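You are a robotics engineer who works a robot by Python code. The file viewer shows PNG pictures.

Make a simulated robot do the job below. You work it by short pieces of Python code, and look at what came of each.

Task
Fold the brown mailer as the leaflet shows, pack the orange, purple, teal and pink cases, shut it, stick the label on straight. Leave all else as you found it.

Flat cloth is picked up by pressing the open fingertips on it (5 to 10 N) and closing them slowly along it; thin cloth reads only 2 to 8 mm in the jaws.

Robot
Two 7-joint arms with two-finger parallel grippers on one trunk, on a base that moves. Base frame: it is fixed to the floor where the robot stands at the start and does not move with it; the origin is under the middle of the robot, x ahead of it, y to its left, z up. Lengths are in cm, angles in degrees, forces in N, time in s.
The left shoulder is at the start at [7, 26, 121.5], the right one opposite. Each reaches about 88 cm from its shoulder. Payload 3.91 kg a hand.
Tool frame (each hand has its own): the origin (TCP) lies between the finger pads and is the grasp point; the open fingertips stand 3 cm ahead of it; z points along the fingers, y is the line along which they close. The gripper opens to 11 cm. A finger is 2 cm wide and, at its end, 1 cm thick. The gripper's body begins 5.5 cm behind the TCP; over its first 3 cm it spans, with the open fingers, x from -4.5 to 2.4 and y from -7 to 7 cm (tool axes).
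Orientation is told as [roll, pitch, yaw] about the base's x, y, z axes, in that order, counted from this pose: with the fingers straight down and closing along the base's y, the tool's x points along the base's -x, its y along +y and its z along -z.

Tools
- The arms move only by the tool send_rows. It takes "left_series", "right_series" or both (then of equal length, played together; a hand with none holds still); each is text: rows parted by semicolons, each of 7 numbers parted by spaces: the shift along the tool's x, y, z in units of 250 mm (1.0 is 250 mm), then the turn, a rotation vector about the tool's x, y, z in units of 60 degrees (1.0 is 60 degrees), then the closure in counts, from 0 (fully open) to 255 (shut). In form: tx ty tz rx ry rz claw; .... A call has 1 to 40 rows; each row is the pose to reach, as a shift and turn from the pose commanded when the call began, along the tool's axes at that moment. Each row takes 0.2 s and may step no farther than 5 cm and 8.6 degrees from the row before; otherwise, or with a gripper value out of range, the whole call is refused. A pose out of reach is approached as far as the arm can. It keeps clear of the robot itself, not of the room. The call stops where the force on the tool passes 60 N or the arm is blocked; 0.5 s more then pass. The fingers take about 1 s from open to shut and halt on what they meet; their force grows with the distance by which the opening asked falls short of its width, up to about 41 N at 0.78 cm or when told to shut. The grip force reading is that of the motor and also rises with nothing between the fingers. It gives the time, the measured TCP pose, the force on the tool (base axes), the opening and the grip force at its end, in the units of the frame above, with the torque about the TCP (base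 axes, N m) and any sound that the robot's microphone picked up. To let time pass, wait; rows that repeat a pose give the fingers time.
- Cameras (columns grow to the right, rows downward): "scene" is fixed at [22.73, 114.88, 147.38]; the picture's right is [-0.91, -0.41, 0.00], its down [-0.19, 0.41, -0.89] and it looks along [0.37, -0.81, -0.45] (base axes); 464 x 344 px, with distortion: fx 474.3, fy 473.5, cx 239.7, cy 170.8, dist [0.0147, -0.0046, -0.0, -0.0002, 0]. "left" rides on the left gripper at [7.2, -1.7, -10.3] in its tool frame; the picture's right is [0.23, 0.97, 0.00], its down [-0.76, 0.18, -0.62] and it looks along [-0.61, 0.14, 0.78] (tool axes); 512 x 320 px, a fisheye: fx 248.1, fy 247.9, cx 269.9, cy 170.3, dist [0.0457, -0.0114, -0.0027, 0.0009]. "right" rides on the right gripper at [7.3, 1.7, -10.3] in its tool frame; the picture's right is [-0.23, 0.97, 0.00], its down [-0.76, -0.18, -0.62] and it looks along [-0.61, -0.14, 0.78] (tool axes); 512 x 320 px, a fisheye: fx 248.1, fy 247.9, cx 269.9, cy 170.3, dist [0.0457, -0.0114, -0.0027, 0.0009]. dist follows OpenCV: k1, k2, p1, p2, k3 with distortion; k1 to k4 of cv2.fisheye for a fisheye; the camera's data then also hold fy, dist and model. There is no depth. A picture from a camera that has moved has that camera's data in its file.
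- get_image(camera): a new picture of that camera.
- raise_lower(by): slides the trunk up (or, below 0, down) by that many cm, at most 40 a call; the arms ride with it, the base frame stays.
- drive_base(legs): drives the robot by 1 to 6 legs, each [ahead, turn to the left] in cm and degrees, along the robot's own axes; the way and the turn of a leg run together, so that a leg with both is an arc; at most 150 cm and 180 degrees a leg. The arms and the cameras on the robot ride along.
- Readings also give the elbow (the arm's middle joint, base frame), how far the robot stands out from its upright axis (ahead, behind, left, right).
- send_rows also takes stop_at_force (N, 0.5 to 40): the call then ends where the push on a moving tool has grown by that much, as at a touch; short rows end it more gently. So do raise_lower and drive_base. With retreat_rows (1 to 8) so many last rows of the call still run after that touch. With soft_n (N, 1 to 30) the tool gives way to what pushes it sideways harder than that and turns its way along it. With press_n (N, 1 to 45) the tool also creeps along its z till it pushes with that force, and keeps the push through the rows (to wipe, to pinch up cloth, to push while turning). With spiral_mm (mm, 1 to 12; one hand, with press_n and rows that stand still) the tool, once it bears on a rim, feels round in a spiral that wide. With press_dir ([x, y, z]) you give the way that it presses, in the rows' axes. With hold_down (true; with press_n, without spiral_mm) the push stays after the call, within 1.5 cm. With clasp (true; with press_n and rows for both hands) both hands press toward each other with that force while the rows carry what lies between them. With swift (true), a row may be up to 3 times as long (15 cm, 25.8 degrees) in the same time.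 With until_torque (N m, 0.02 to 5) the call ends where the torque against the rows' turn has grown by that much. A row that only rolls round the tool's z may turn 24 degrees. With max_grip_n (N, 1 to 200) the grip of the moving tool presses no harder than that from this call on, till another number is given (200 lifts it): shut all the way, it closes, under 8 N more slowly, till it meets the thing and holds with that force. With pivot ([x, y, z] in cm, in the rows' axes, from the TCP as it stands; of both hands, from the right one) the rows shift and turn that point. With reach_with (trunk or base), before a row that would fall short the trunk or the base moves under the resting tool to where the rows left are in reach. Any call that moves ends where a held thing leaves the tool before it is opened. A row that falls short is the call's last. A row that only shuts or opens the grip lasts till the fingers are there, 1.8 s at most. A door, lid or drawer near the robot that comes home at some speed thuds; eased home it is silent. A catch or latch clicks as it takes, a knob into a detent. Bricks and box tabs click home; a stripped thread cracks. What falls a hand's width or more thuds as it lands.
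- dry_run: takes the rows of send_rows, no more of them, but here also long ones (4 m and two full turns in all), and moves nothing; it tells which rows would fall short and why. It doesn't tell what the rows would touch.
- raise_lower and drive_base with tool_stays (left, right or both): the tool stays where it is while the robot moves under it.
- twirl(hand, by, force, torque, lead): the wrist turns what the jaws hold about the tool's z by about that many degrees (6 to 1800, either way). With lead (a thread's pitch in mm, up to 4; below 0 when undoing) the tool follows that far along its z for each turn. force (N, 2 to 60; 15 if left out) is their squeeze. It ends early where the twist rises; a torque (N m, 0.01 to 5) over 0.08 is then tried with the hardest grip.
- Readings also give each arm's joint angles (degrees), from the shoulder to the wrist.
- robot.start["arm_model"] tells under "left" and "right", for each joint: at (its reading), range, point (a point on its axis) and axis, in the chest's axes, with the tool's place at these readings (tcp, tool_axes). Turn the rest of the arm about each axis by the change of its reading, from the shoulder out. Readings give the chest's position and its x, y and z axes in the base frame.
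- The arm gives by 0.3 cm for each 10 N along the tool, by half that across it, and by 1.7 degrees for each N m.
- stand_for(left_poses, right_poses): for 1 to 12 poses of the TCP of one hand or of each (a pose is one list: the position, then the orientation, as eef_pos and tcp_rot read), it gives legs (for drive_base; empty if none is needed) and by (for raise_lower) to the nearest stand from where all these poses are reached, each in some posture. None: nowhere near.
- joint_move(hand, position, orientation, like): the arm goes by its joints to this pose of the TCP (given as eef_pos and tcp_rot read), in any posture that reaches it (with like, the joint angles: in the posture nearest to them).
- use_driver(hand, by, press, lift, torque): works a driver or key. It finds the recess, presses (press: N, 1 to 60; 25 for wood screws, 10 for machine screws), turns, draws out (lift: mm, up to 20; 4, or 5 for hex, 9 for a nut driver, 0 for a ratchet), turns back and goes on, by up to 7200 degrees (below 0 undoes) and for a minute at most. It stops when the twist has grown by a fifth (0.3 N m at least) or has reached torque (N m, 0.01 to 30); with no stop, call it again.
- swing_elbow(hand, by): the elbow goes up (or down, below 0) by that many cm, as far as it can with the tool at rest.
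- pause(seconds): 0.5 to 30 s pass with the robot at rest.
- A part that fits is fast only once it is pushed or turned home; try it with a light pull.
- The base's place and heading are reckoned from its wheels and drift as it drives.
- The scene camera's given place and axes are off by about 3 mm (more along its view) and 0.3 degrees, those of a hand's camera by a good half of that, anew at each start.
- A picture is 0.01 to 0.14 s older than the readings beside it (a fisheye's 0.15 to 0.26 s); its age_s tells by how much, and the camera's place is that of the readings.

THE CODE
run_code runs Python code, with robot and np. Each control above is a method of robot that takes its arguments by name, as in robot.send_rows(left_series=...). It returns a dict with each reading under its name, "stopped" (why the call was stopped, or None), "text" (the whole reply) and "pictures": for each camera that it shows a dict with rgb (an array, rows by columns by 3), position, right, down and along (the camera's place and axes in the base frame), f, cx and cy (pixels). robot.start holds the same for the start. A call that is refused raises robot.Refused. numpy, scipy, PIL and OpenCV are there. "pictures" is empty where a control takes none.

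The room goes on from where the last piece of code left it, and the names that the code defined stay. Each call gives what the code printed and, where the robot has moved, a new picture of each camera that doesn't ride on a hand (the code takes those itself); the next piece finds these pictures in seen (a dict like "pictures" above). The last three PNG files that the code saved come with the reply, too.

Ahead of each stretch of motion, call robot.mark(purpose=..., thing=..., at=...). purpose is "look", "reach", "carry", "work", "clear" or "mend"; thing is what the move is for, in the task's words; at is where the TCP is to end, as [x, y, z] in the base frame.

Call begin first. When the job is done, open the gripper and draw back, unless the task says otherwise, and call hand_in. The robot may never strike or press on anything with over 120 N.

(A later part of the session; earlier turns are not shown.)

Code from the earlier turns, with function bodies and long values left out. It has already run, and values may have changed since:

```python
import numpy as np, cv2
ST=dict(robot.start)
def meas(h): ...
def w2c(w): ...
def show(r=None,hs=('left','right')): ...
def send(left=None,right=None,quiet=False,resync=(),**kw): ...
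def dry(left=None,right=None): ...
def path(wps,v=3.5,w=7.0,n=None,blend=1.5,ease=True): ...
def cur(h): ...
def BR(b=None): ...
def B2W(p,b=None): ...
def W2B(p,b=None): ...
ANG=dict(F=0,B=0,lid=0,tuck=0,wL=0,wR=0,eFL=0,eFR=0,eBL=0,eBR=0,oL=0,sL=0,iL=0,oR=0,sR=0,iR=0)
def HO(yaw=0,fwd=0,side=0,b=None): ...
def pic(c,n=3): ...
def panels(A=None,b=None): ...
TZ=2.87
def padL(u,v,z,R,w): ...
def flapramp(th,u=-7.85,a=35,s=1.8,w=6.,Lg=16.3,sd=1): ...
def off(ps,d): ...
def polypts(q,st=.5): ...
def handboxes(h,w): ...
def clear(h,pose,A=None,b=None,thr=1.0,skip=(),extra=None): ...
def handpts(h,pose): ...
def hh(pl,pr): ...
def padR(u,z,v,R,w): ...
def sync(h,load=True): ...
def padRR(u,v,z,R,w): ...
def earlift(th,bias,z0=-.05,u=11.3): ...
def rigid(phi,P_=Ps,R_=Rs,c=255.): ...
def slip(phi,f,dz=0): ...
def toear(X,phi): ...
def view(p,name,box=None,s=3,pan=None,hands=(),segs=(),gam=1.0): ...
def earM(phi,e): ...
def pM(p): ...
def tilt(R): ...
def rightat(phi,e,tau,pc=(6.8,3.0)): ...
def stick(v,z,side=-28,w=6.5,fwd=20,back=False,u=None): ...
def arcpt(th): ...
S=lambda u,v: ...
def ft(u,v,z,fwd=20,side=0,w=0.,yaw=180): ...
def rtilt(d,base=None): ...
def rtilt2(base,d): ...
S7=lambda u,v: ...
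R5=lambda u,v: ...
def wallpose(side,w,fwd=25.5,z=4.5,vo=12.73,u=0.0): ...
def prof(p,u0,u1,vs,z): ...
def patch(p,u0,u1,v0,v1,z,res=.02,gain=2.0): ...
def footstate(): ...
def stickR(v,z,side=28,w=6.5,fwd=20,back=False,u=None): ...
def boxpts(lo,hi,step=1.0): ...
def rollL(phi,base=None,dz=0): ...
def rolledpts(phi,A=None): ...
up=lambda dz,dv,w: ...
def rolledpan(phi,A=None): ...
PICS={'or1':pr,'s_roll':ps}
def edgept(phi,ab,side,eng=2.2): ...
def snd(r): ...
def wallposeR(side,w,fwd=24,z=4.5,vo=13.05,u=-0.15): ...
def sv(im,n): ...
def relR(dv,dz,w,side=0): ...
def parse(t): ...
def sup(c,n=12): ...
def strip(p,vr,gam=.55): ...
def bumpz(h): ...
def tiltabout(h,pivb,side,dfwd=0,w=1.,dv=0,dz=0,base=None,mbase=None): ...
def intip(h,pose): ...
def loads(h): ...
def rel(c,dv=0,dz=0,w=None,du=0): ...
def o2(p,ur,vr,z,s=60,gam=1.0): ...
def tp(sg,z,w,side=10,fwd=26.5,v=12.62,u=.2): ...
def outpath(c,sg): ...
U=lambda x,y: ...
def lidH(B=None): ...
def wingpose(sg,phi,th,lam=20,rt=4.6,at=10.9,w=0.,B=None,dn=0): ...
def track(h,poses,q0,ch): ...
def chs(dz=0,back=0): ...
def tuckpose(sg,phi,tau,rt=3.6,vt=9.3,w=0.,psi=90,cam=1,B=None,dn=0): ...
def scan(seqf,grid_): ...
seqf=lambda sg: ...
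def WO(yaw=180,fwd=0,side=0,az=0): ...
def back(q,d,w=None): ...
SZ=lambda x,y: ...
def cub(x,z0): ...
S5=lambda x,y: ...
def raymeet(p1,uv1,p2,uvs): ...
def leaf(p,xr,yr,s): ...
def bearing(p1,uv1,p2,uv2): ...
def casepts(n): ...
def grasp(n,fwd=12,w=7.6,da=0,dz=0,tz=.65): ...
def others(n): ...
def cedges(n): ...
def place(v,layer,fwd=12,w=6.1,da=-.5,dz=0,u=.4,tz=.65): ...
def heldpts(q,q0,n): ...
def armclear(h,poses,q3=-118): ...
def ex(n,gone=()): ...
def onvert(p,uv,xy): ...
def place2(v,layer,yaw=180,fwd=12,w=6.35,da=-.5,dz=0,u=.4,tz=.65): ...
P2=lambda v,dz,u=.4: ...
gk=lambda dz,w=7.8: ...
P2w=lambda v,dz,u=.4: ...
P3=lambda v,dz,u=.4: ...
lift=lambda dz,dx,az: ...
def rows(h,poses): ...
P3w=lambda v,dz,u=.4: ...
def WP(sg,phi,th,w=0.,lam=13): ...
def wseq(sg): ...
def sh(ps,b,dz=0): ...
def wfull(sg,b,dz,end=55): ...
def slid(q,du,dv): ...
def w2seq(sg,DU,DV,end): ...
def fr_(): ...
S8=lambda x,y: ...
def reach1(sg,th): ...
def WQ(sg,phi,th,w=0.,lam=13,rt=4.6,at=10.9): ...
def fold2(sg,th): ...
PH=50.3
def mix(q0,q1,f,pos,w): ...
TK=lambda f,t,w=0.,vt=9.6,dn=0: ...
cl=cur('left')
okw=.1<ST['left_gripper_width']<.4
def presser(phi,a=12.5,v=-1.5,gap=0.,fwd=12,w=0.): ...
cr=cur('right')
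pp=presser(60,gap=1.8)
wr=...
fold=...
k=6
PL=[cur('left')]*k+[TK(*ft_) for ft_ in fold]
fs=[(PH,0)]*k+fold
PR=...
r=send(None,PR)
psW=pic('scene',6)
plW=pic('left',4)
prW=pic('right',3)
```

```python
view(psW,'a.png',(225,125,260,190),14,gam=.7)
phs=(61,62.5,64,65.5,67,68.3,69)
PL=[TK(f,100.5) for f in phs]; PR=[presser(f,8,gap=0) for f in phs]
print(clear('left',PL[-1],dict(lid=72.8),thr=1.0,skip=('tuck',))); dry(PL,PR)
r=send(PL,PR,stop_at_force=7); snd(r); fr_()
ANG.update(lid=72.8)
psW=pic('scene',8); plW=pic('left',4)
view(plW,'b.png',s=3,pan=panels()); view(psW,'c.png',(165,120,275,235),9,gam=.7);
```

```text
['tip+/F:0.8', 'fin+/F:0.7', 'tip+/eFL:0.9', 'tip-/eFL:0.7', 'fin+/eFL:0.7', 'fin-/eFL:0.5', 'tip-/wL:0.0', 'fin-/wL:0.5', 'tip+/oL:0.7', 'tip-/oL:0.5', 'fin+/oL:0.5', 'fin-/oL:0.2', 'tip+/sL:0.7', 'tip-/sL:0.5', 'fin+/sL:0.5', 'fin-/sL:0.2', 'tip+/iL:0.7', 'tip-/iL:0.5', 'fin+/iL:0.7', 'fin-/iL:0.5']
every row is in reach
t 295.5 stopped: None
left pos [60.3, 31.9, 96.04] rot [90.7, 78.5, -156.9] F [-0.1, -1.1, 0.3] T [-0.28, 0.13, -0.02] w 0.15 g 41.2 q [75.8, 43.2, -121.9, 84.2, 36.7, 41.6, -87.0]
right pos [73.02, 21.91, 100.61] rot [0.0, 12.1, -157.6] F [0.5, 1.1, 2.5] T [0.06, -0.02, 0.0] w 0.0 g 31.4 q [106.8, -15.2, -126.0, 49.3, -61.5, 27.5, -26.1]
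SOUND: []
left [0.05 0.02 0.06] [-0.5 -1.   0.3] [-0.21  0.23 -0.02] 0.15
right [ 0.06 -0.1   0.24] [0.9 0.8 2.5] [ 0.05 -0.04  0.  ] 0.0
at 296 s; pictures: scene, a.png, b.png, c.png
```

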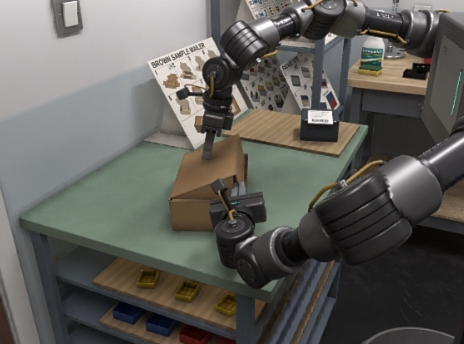

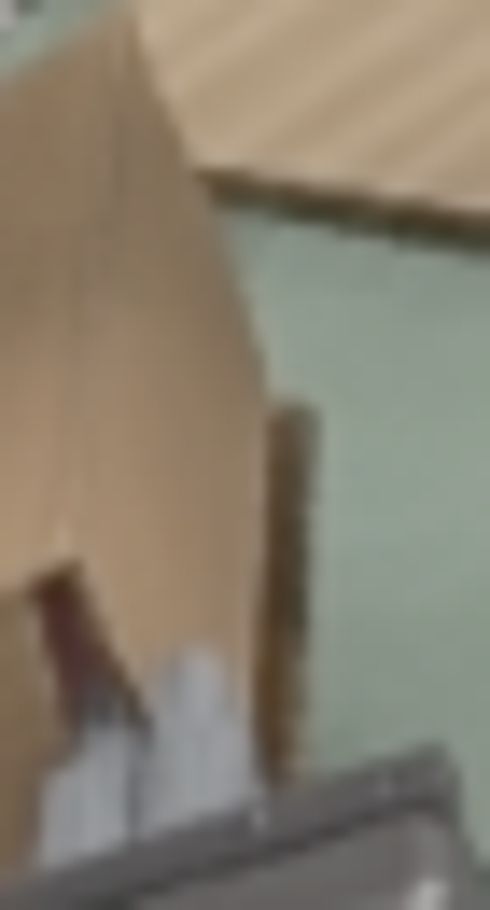

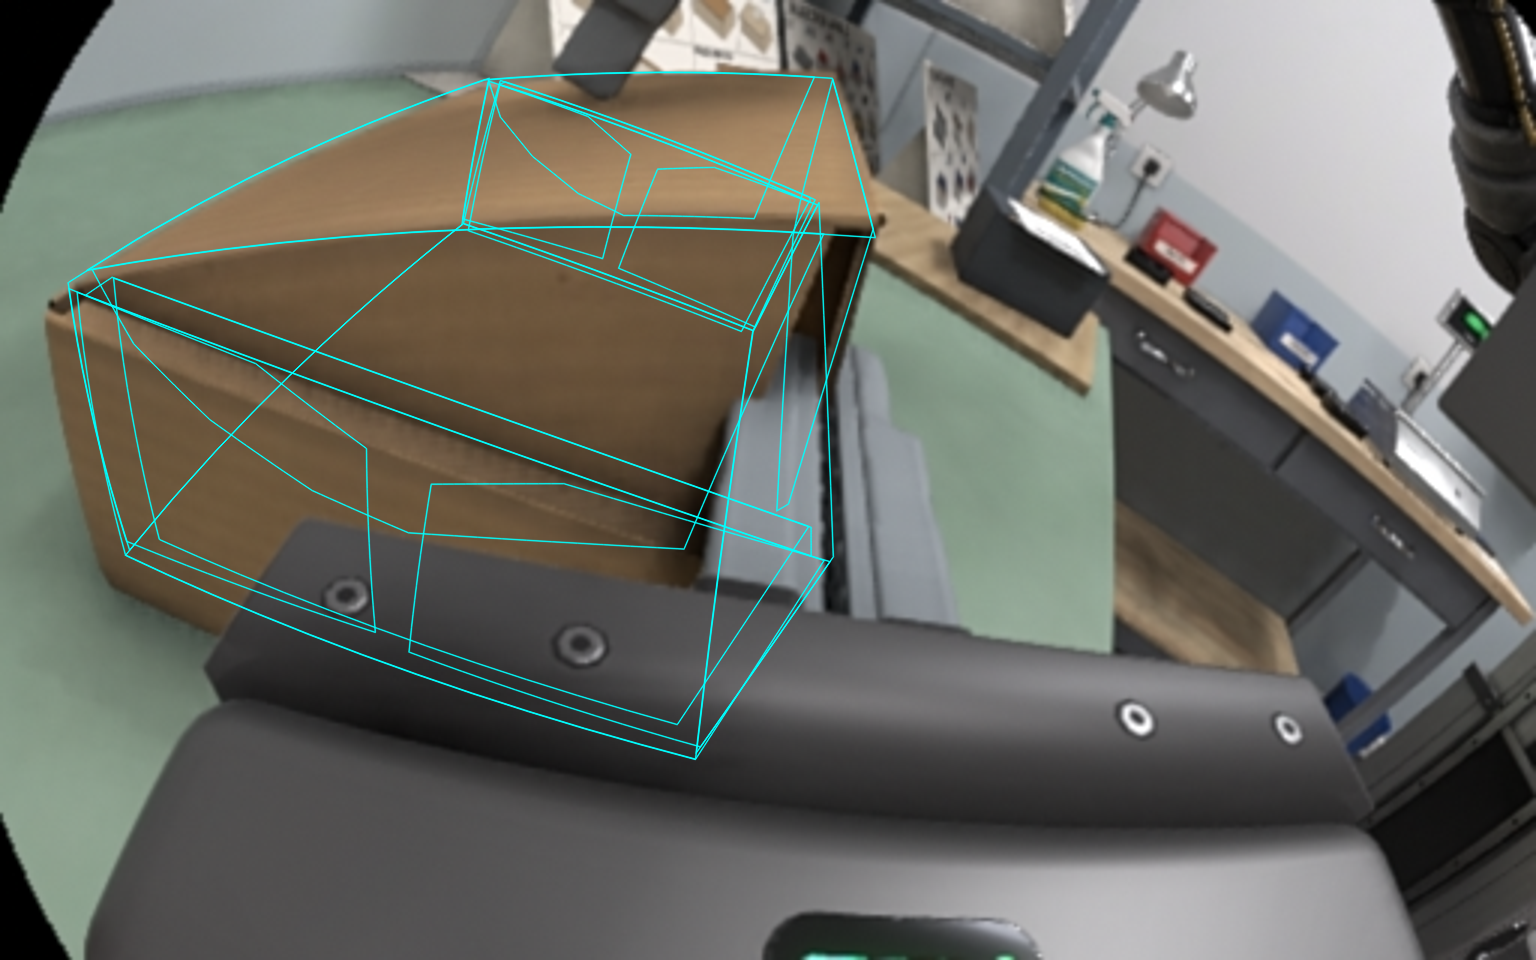

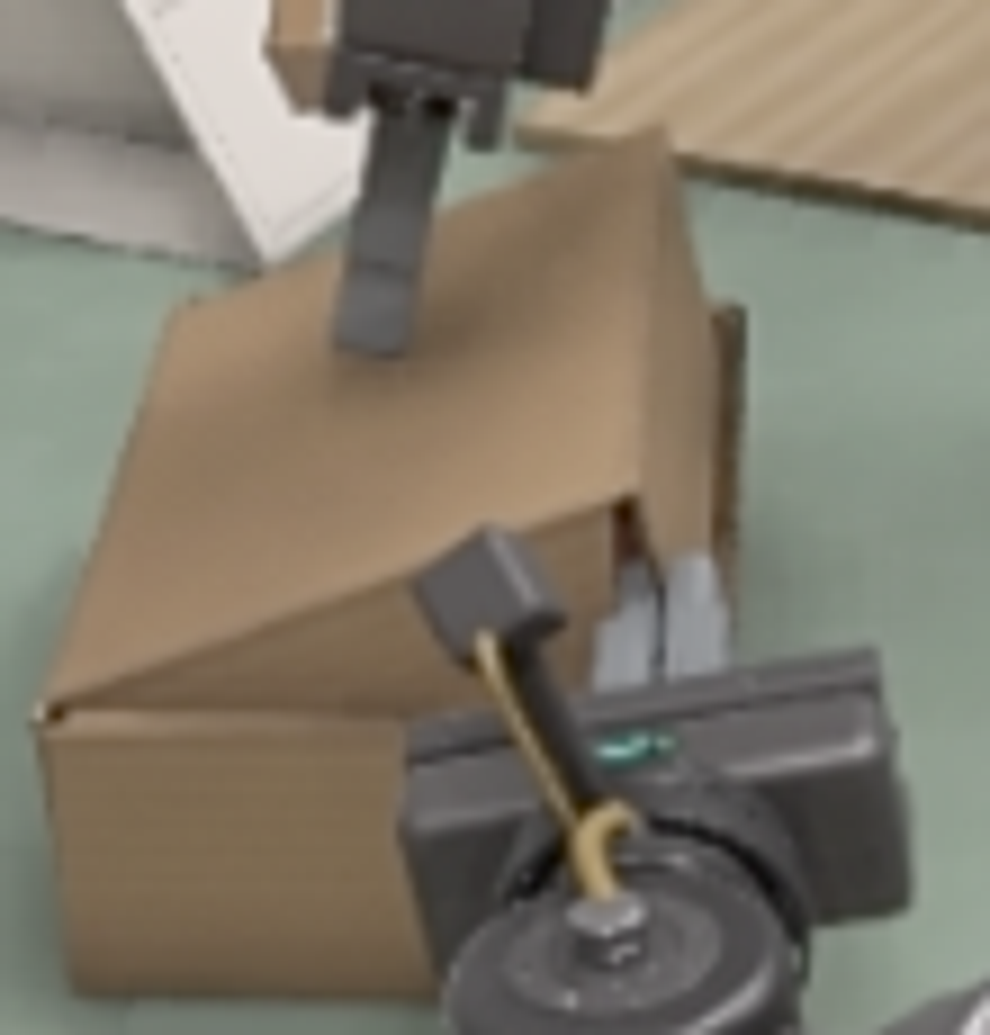

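```python
PL=[TK(69,100.5,.9,9.6,-.2),TK(69,100.5,.9,9.6,-.35)]+[TK(69,100.5,.9,v,-.35) for v in (10.6,12.4,14.3,15.3)]
robot.mark(purpose='clear',thing='tuck flap of the brown mailer',at=PL[-1][0].round(1).tolist())
r=send(PL,quiet=True); snd(r); fr_()
psW=pic('scene',6); view(psW,'a.png',(165,120,275,235),7,gam=.7)
PR=[presser(f,8,gap=0) for f in (71,74,77,80,83,85.5,88,90,91.5,93,94.5)]
print(clear('right',PR[-1],dict(lid=97,tuck=85),thr=1,skip=('lid',))); dry(None,PR)
```

```text
SOUND: []
left [-0.1  -0.05  0.23] [-0.5  0.3 -0.4] [-0.02 -0.02 -0.03] 0.95
right [ 0.03 -0.14  0.22] [0.3 1.2 1.7] [ 0.06 -0.    0.01] 0.0
[]
every row is in reach
at 298 s; pictures: scene, a.png
```

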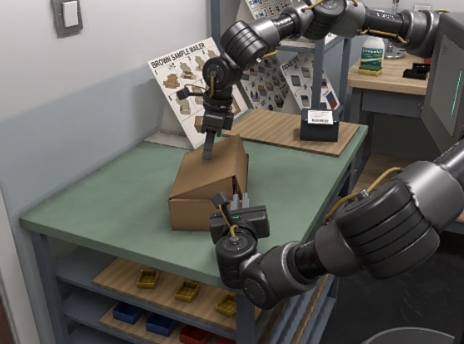

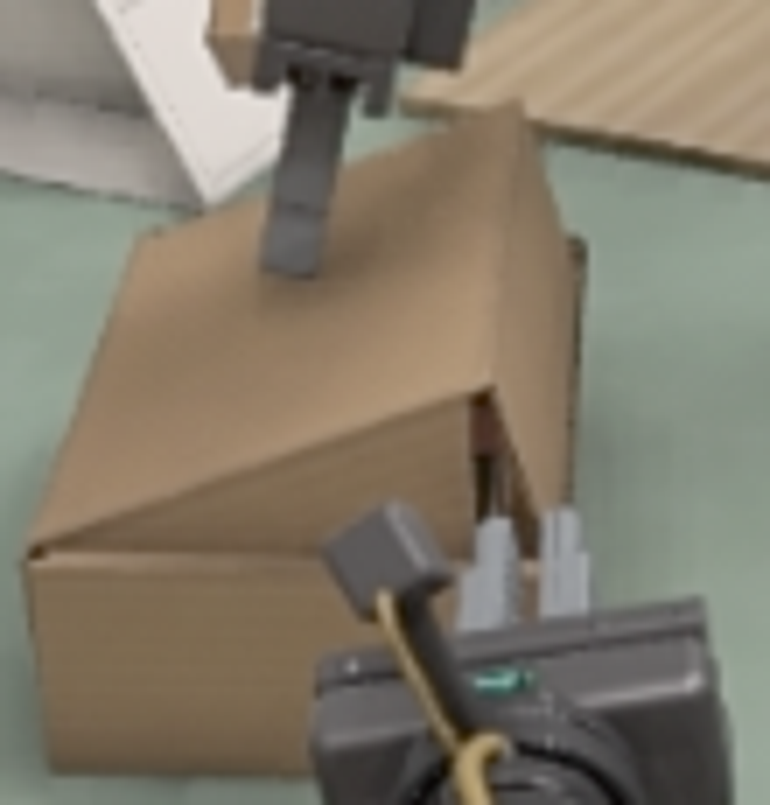

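```python
robot.mark(purpose='work',thing='lid of the brown mailer',at=PR[-1][0].round(1).tolist())
r=send(None,PR,stop_at_force=13); snd(r); fr_(); print(W2B(meas('right')[0]+meas('right')[1]@[-1,0,TZ]))
ANG.update(lid=94,tuck=86)
psW=pic('scene',8); plW=pic('left',4); prW=pic('right',4)
view(plW,'a.png',s=3); view(prW,'b.png',s=2); view(psW,'c.png',(165,120,275,235),9,gam=.7);
```

```text
t 300.2 stopped: None
right pos [72.22, 21.66, 97.04] rot [0.1, 12.1, -157.6] F [0.8, -0.7, 6.4] T [0.01, 0.01, -0.01] w 0.0 g 31.7 q [103.6, -13.9, -125.2, 52.6, -59.9, 22.3, -24.1]
SOUND: []
left [-0.29  0.    0.31] [-0.3 -0.5 -0.2] [ 0.    0.   -0.02] 0.95
right [ 0.01 -0.02  0.54] [ 0.5 -1.   6.4] [ 0.01  0.01 -0.01] 0.0
[-0.28 -1.53  7.58]
at 300 s; pictures: scene, a.png, b.png, c.png
```

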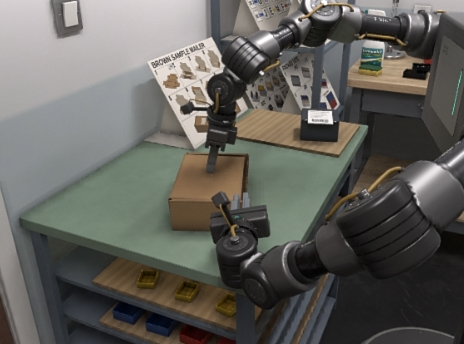

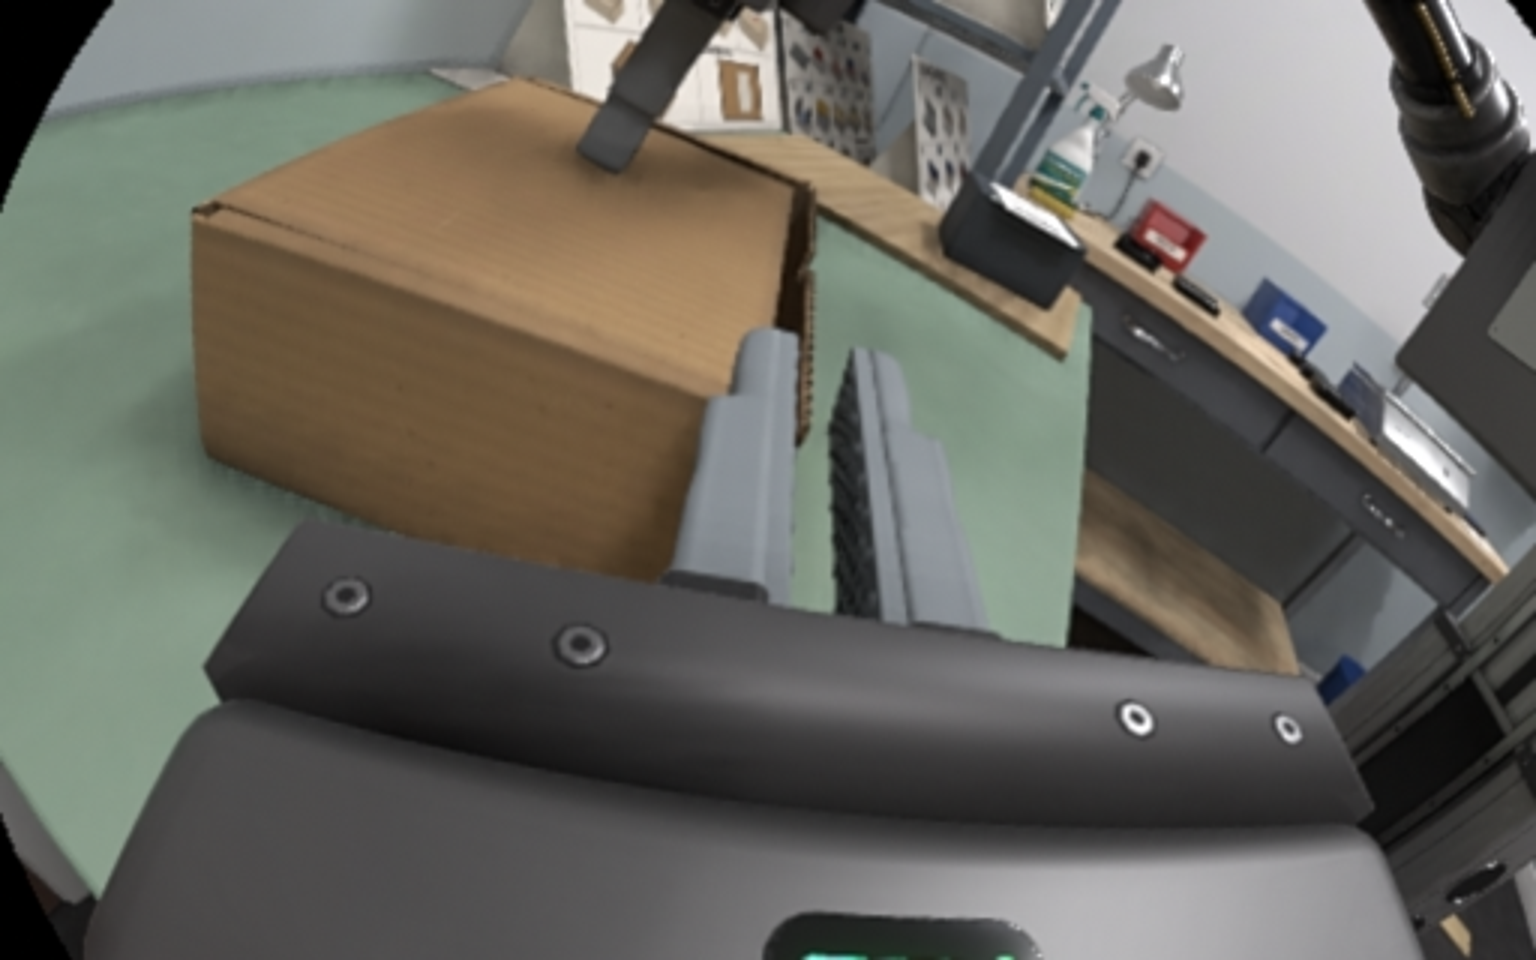

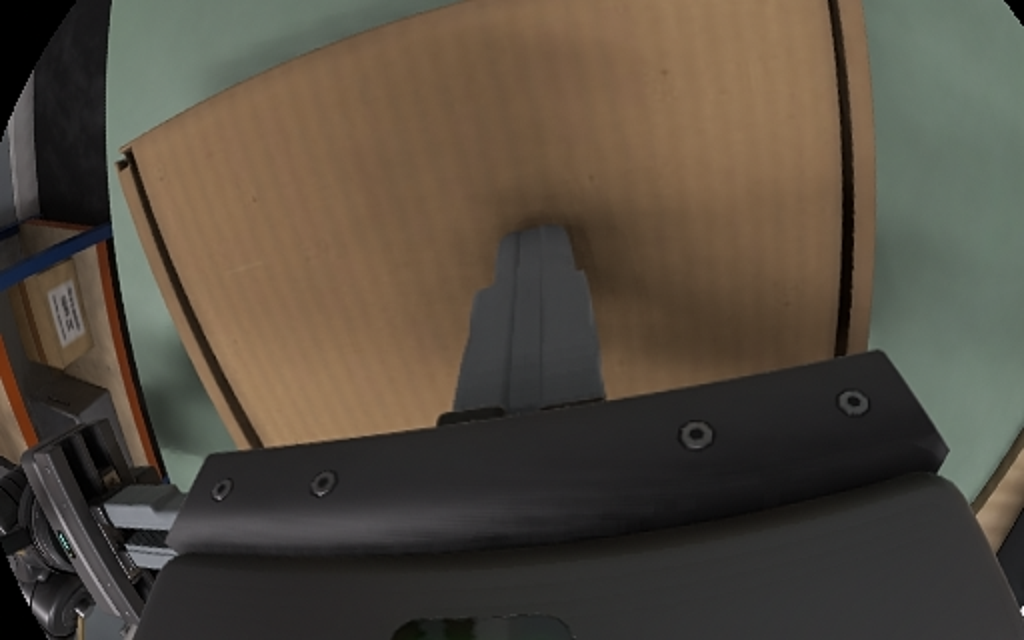

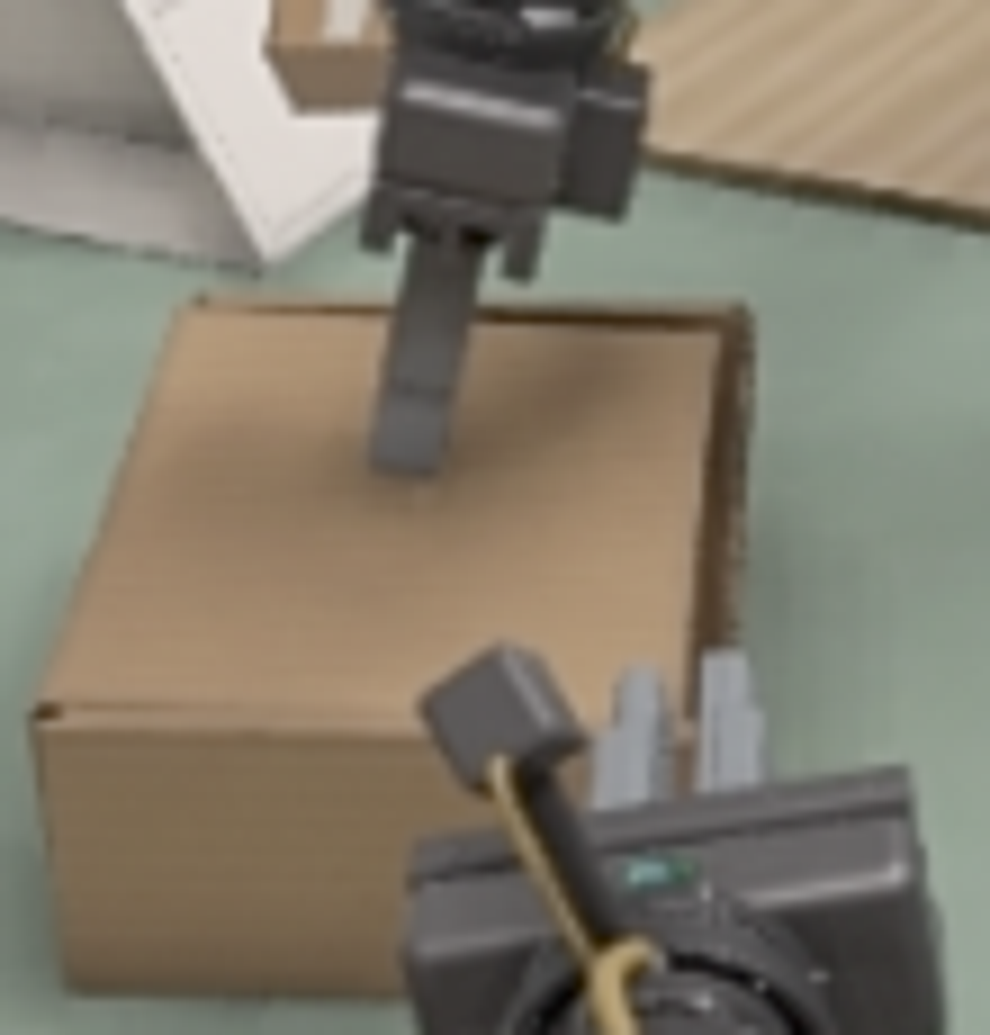

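```python
c=cur('right')
PR=[rel(c,0,dz) for dz in (.25,.55,.9,1.4,2.0,2.3)]
robot.mark(purpose='clear',thing='lid of the brown mailer',at=PR[-1][0].round(1).tolist())
r=send(None,PR); snd(r); fr_(); print(W2B(meas('right')[0]+meas('right')[1]@[-1,0,TZ]))
psW=pic('scene',8); plW=pic('left',4); prW=pic('right',4)
view(plW,'a.png',(40,0,320,200),5); view(prW,'b.png',s=2); view(psW,'c.png',(165,120,275,235),9,gam=.7);
```

```text
t 301.8 stopped: None
right pos [72.17, 21.64, 98.93] rot [0.1, 11.9, -157.6] F [0.7, -0.9, 0.0] T [0.03, 0.0, 0.02] w 0.0 g 31.6 q [105.6, -13.8, -124.4, 52.9, -61.3, 23.9, -24.4]
SOUND: []
left [-0.03  0.    0.09] [-0.1 -1.1 -0.5] [ 0.01 -0.01 -0.02] 0.95
right [-0.05 -0.02  0.13] [ 0.3 -1.1  0. ] [ 0.03 -0.01  0.02] 0.0
[-0.34 -1.53  9.48]
at 302 s; pictures: scene, a.png, b.png, c.png
```

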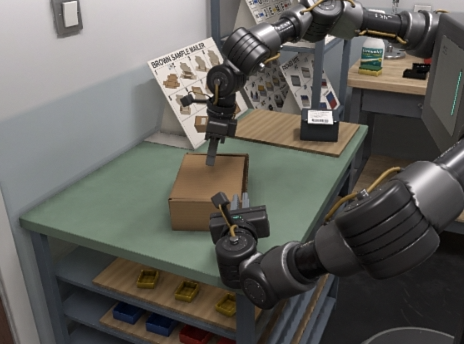

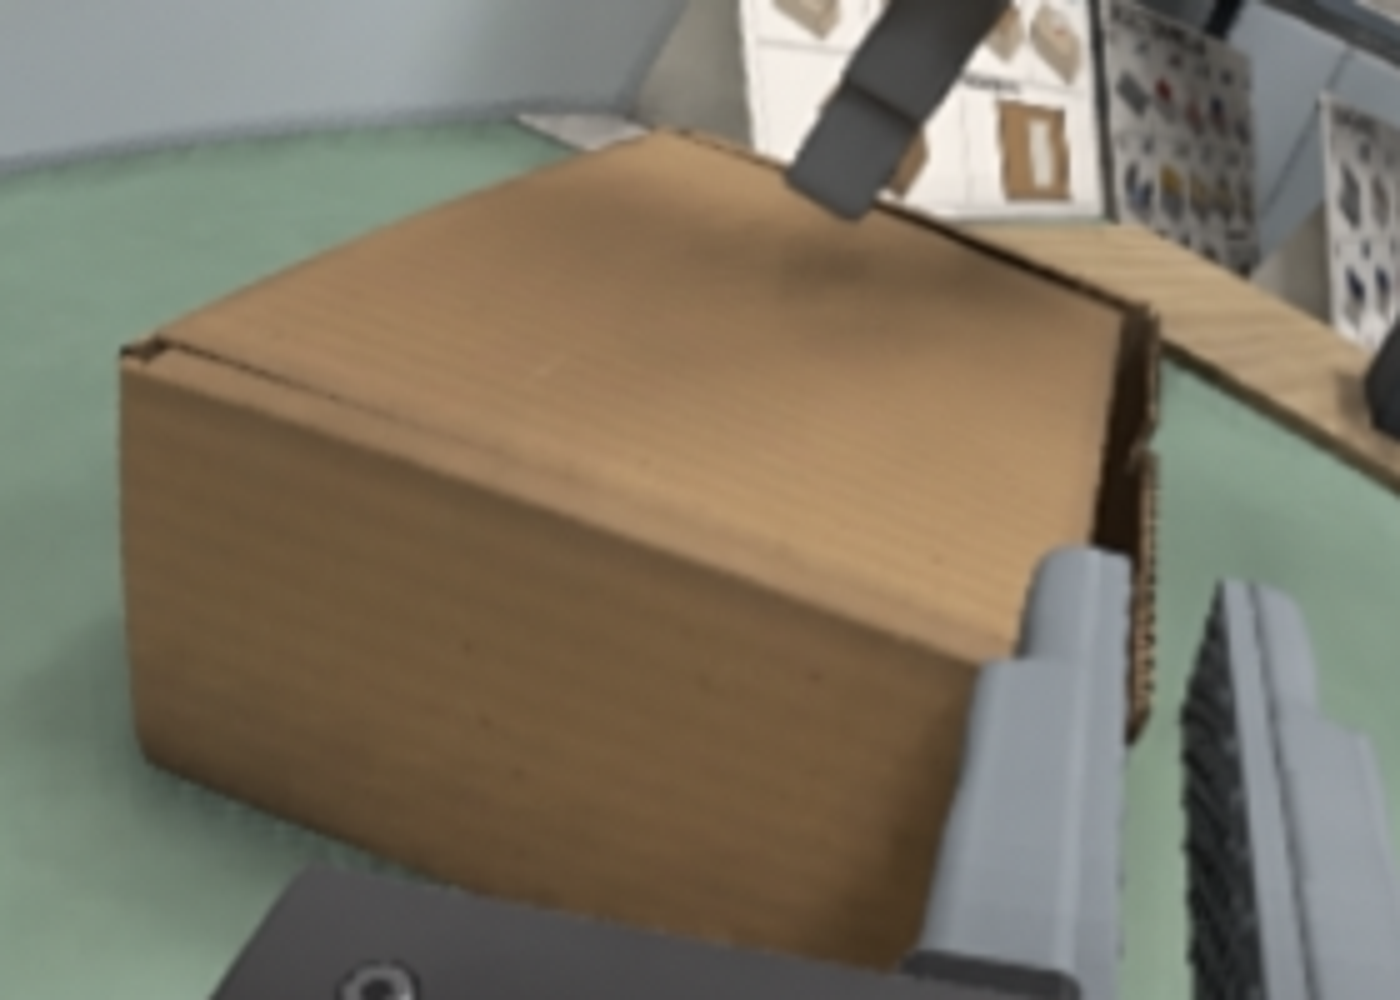

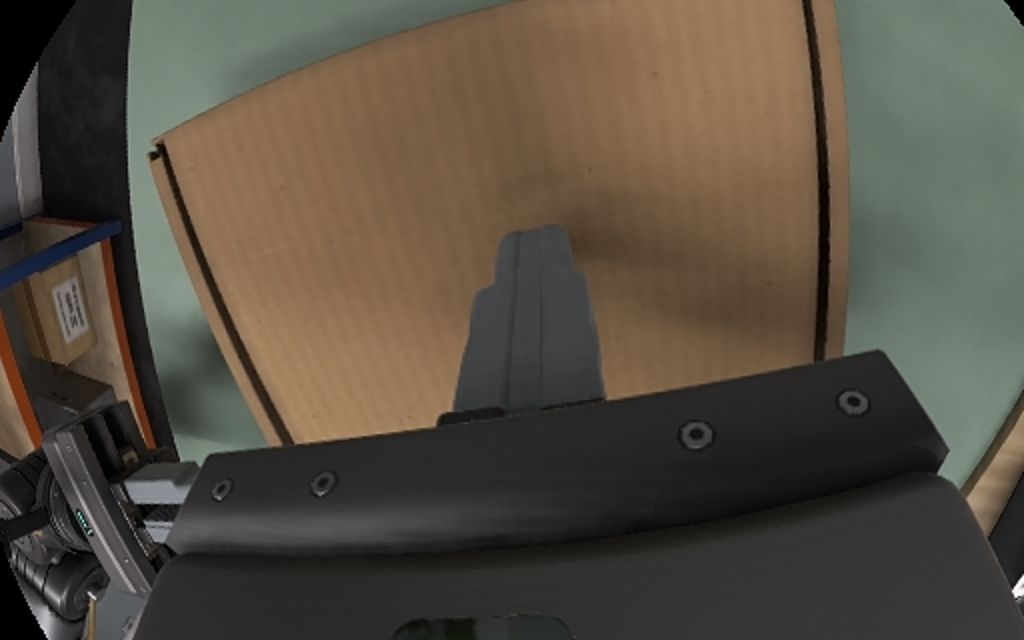

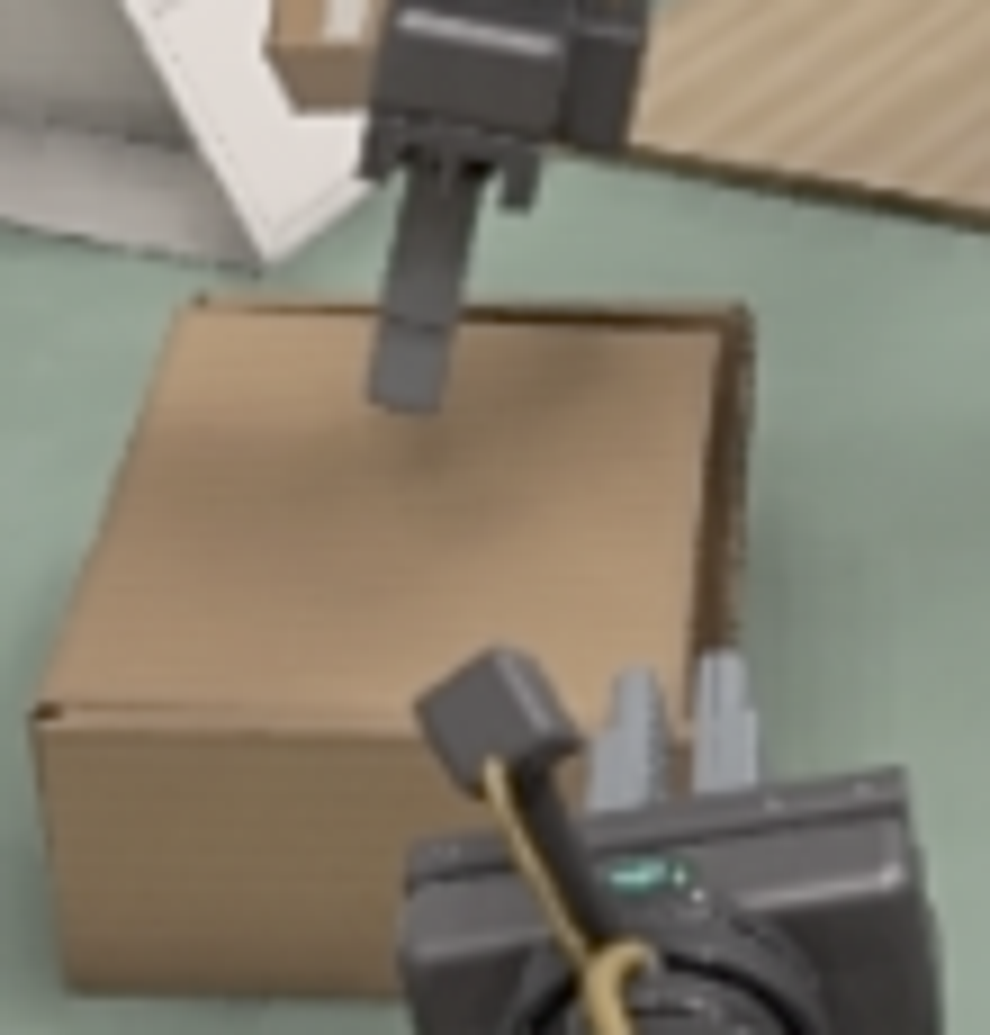

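```python
ps=robot.get_image(camera='scene')['pictures']['scene']; pl=robot.get_image(camera='left')['pictures']['left']; pr=robot.get_image(camera='right')['pictures']['right']
from PIL import Image
def sv(a,n,s=1):
    a=cv2.resize(a,None,fx=s,fy=s,interpolation=cv2.INTER_CUBIC) if s!=1 else a
    Image.fromarray(a).save(n)
sv(ps['rgb'],'a_s.png',3); sv(pl['rgb'],'a_l.png',3); sv(pr['rgb'],'a_r.png',3)
show()
```

```text
t 301.8 stopped: None
left pos [57.74, 36.99, 96.13] rot [90.7, 78.9, -156.8] F [0.3, -1.1, -0.5] T [0.01, -0.01, -0.02] w 0.95 g 0.0 q [75.3, 49.1, -121.5, 83.8, 37.6, 47.9, -86.8]
right pos [72.17, 21.64, 98.93] rot [0.1, 11.9, -157.6] F [0.7, -0.9, 0.0] T [0.03, 0.0, 0.02] w 0.0 g 31.6 q [105.6, -13.8, -124.4, 52.9, -61.3, 23.9, -24.4]
at 302 s; pictures: a_s.png, a_l.png, a_r.png
```

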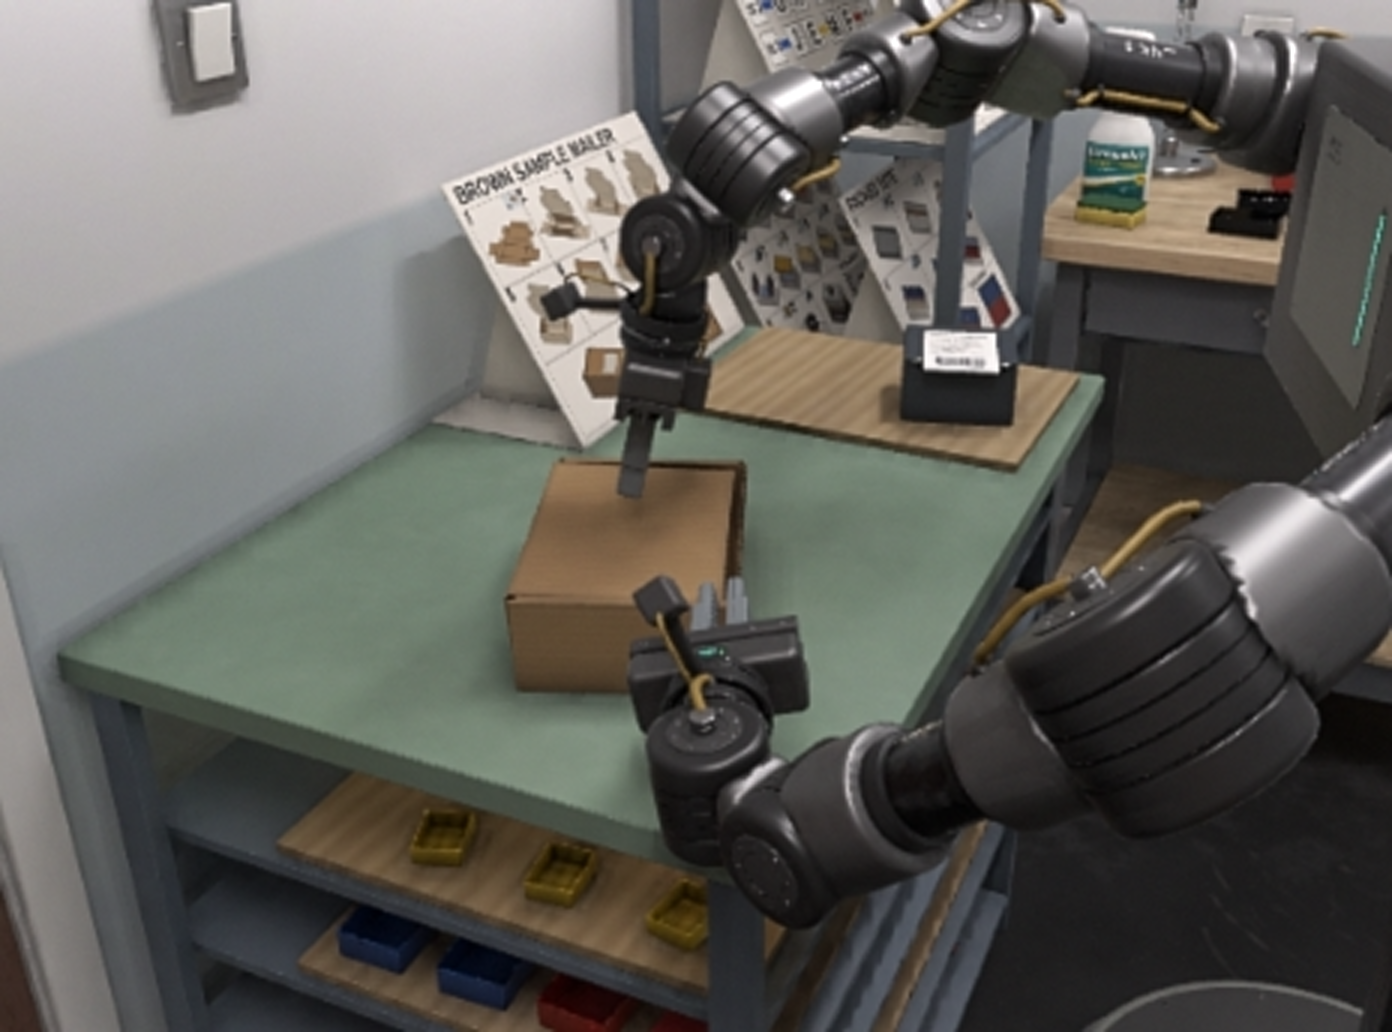

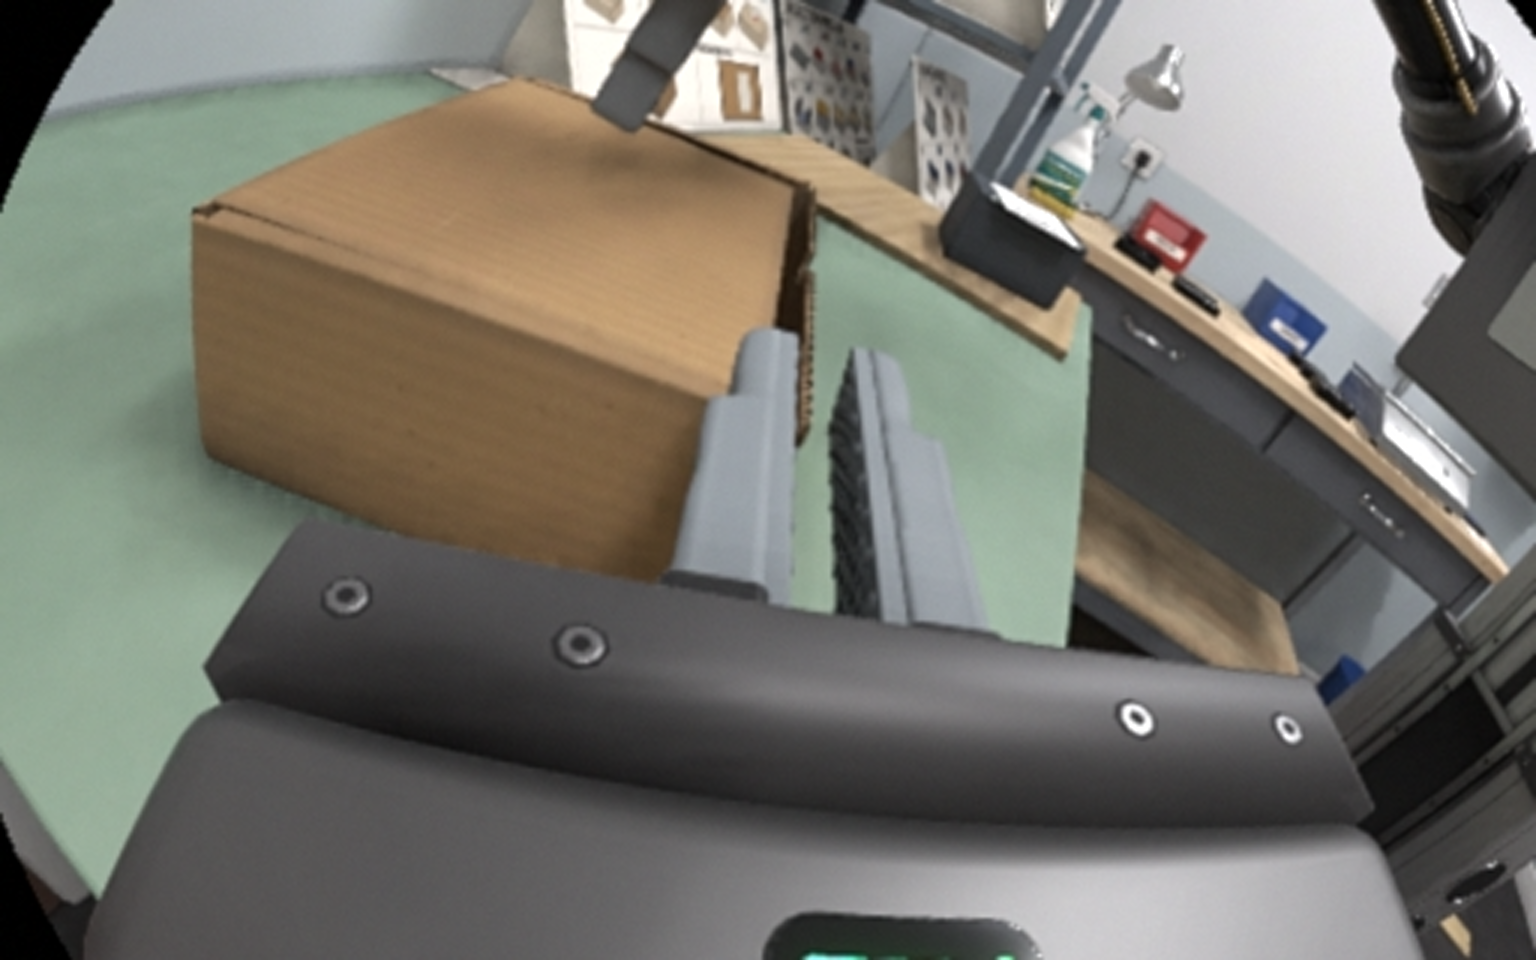

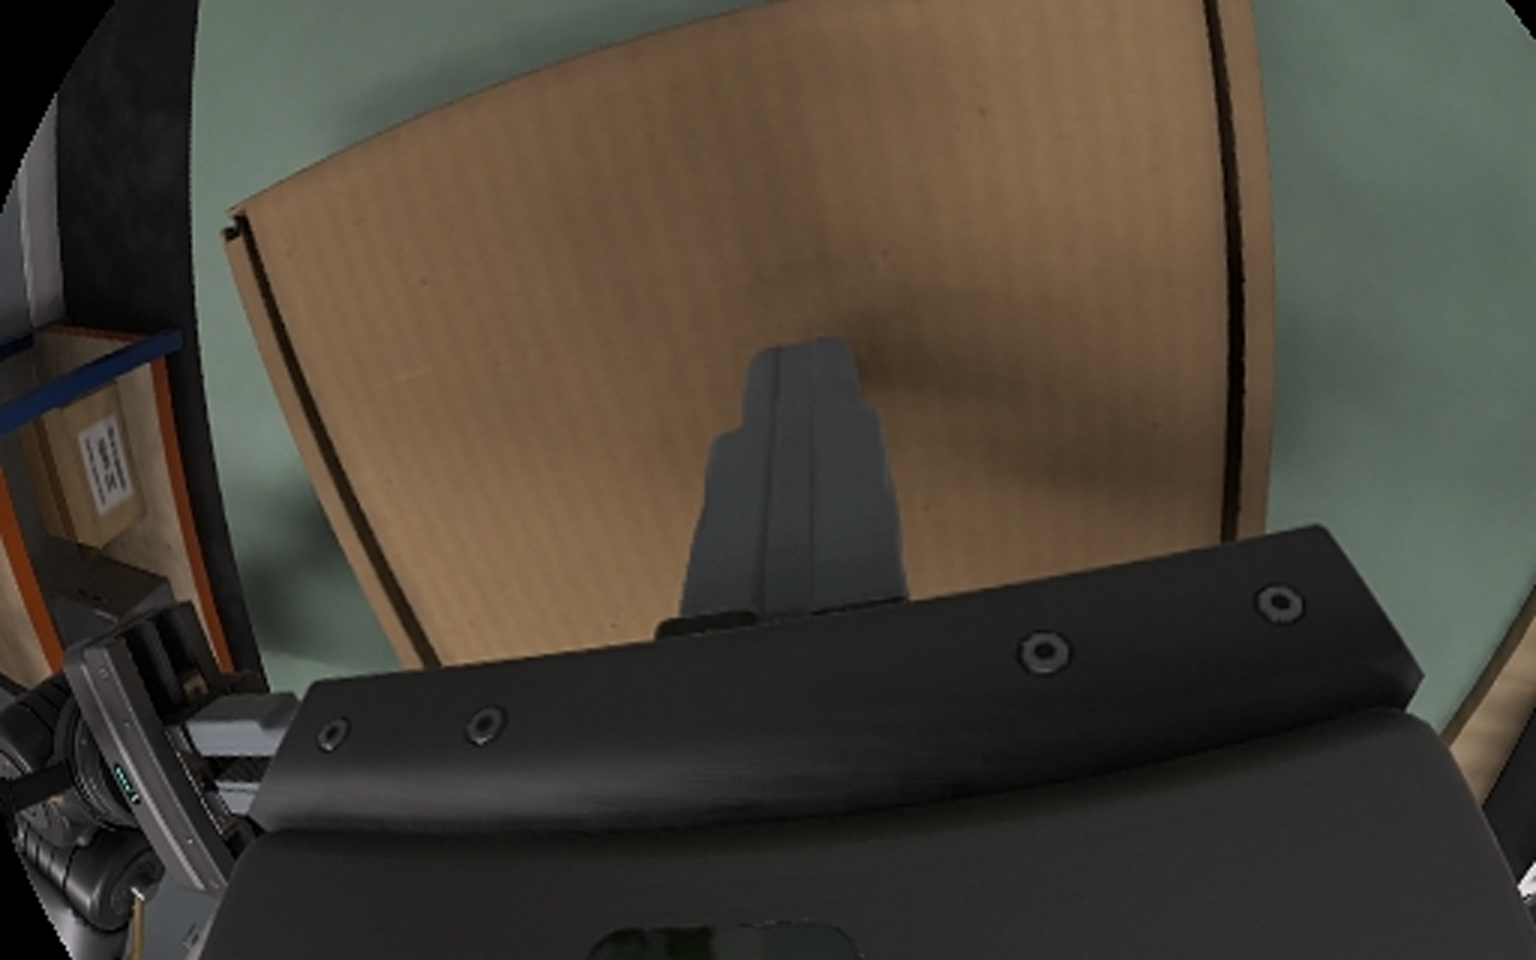

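```python
pR=pic('right',4); pL=pic('left',4); pS=pic('scene',6)
PICS['shutR']=pR; PICS['shutL']=pL; PICS['shutS']=pS
sv(o2(pR,(-10,12),(-15,15),7.65,45),'a_o.png')
view(PICS['leaf'],'a_leaf.png',s=3)
view(PICS['label'],'a_lab.png',s=3)
print(PICS['label']['position'],PICS['leaf']['position'],PICS['M']['position'])
```

```text
[ 53.68 -38.36 109.43] [ 81.16 -39.36 104.63] [ 68.38 -40.66 111.61]
at 302 s; pictures: a_o.png, a_leaf.png, a_lab.png
```

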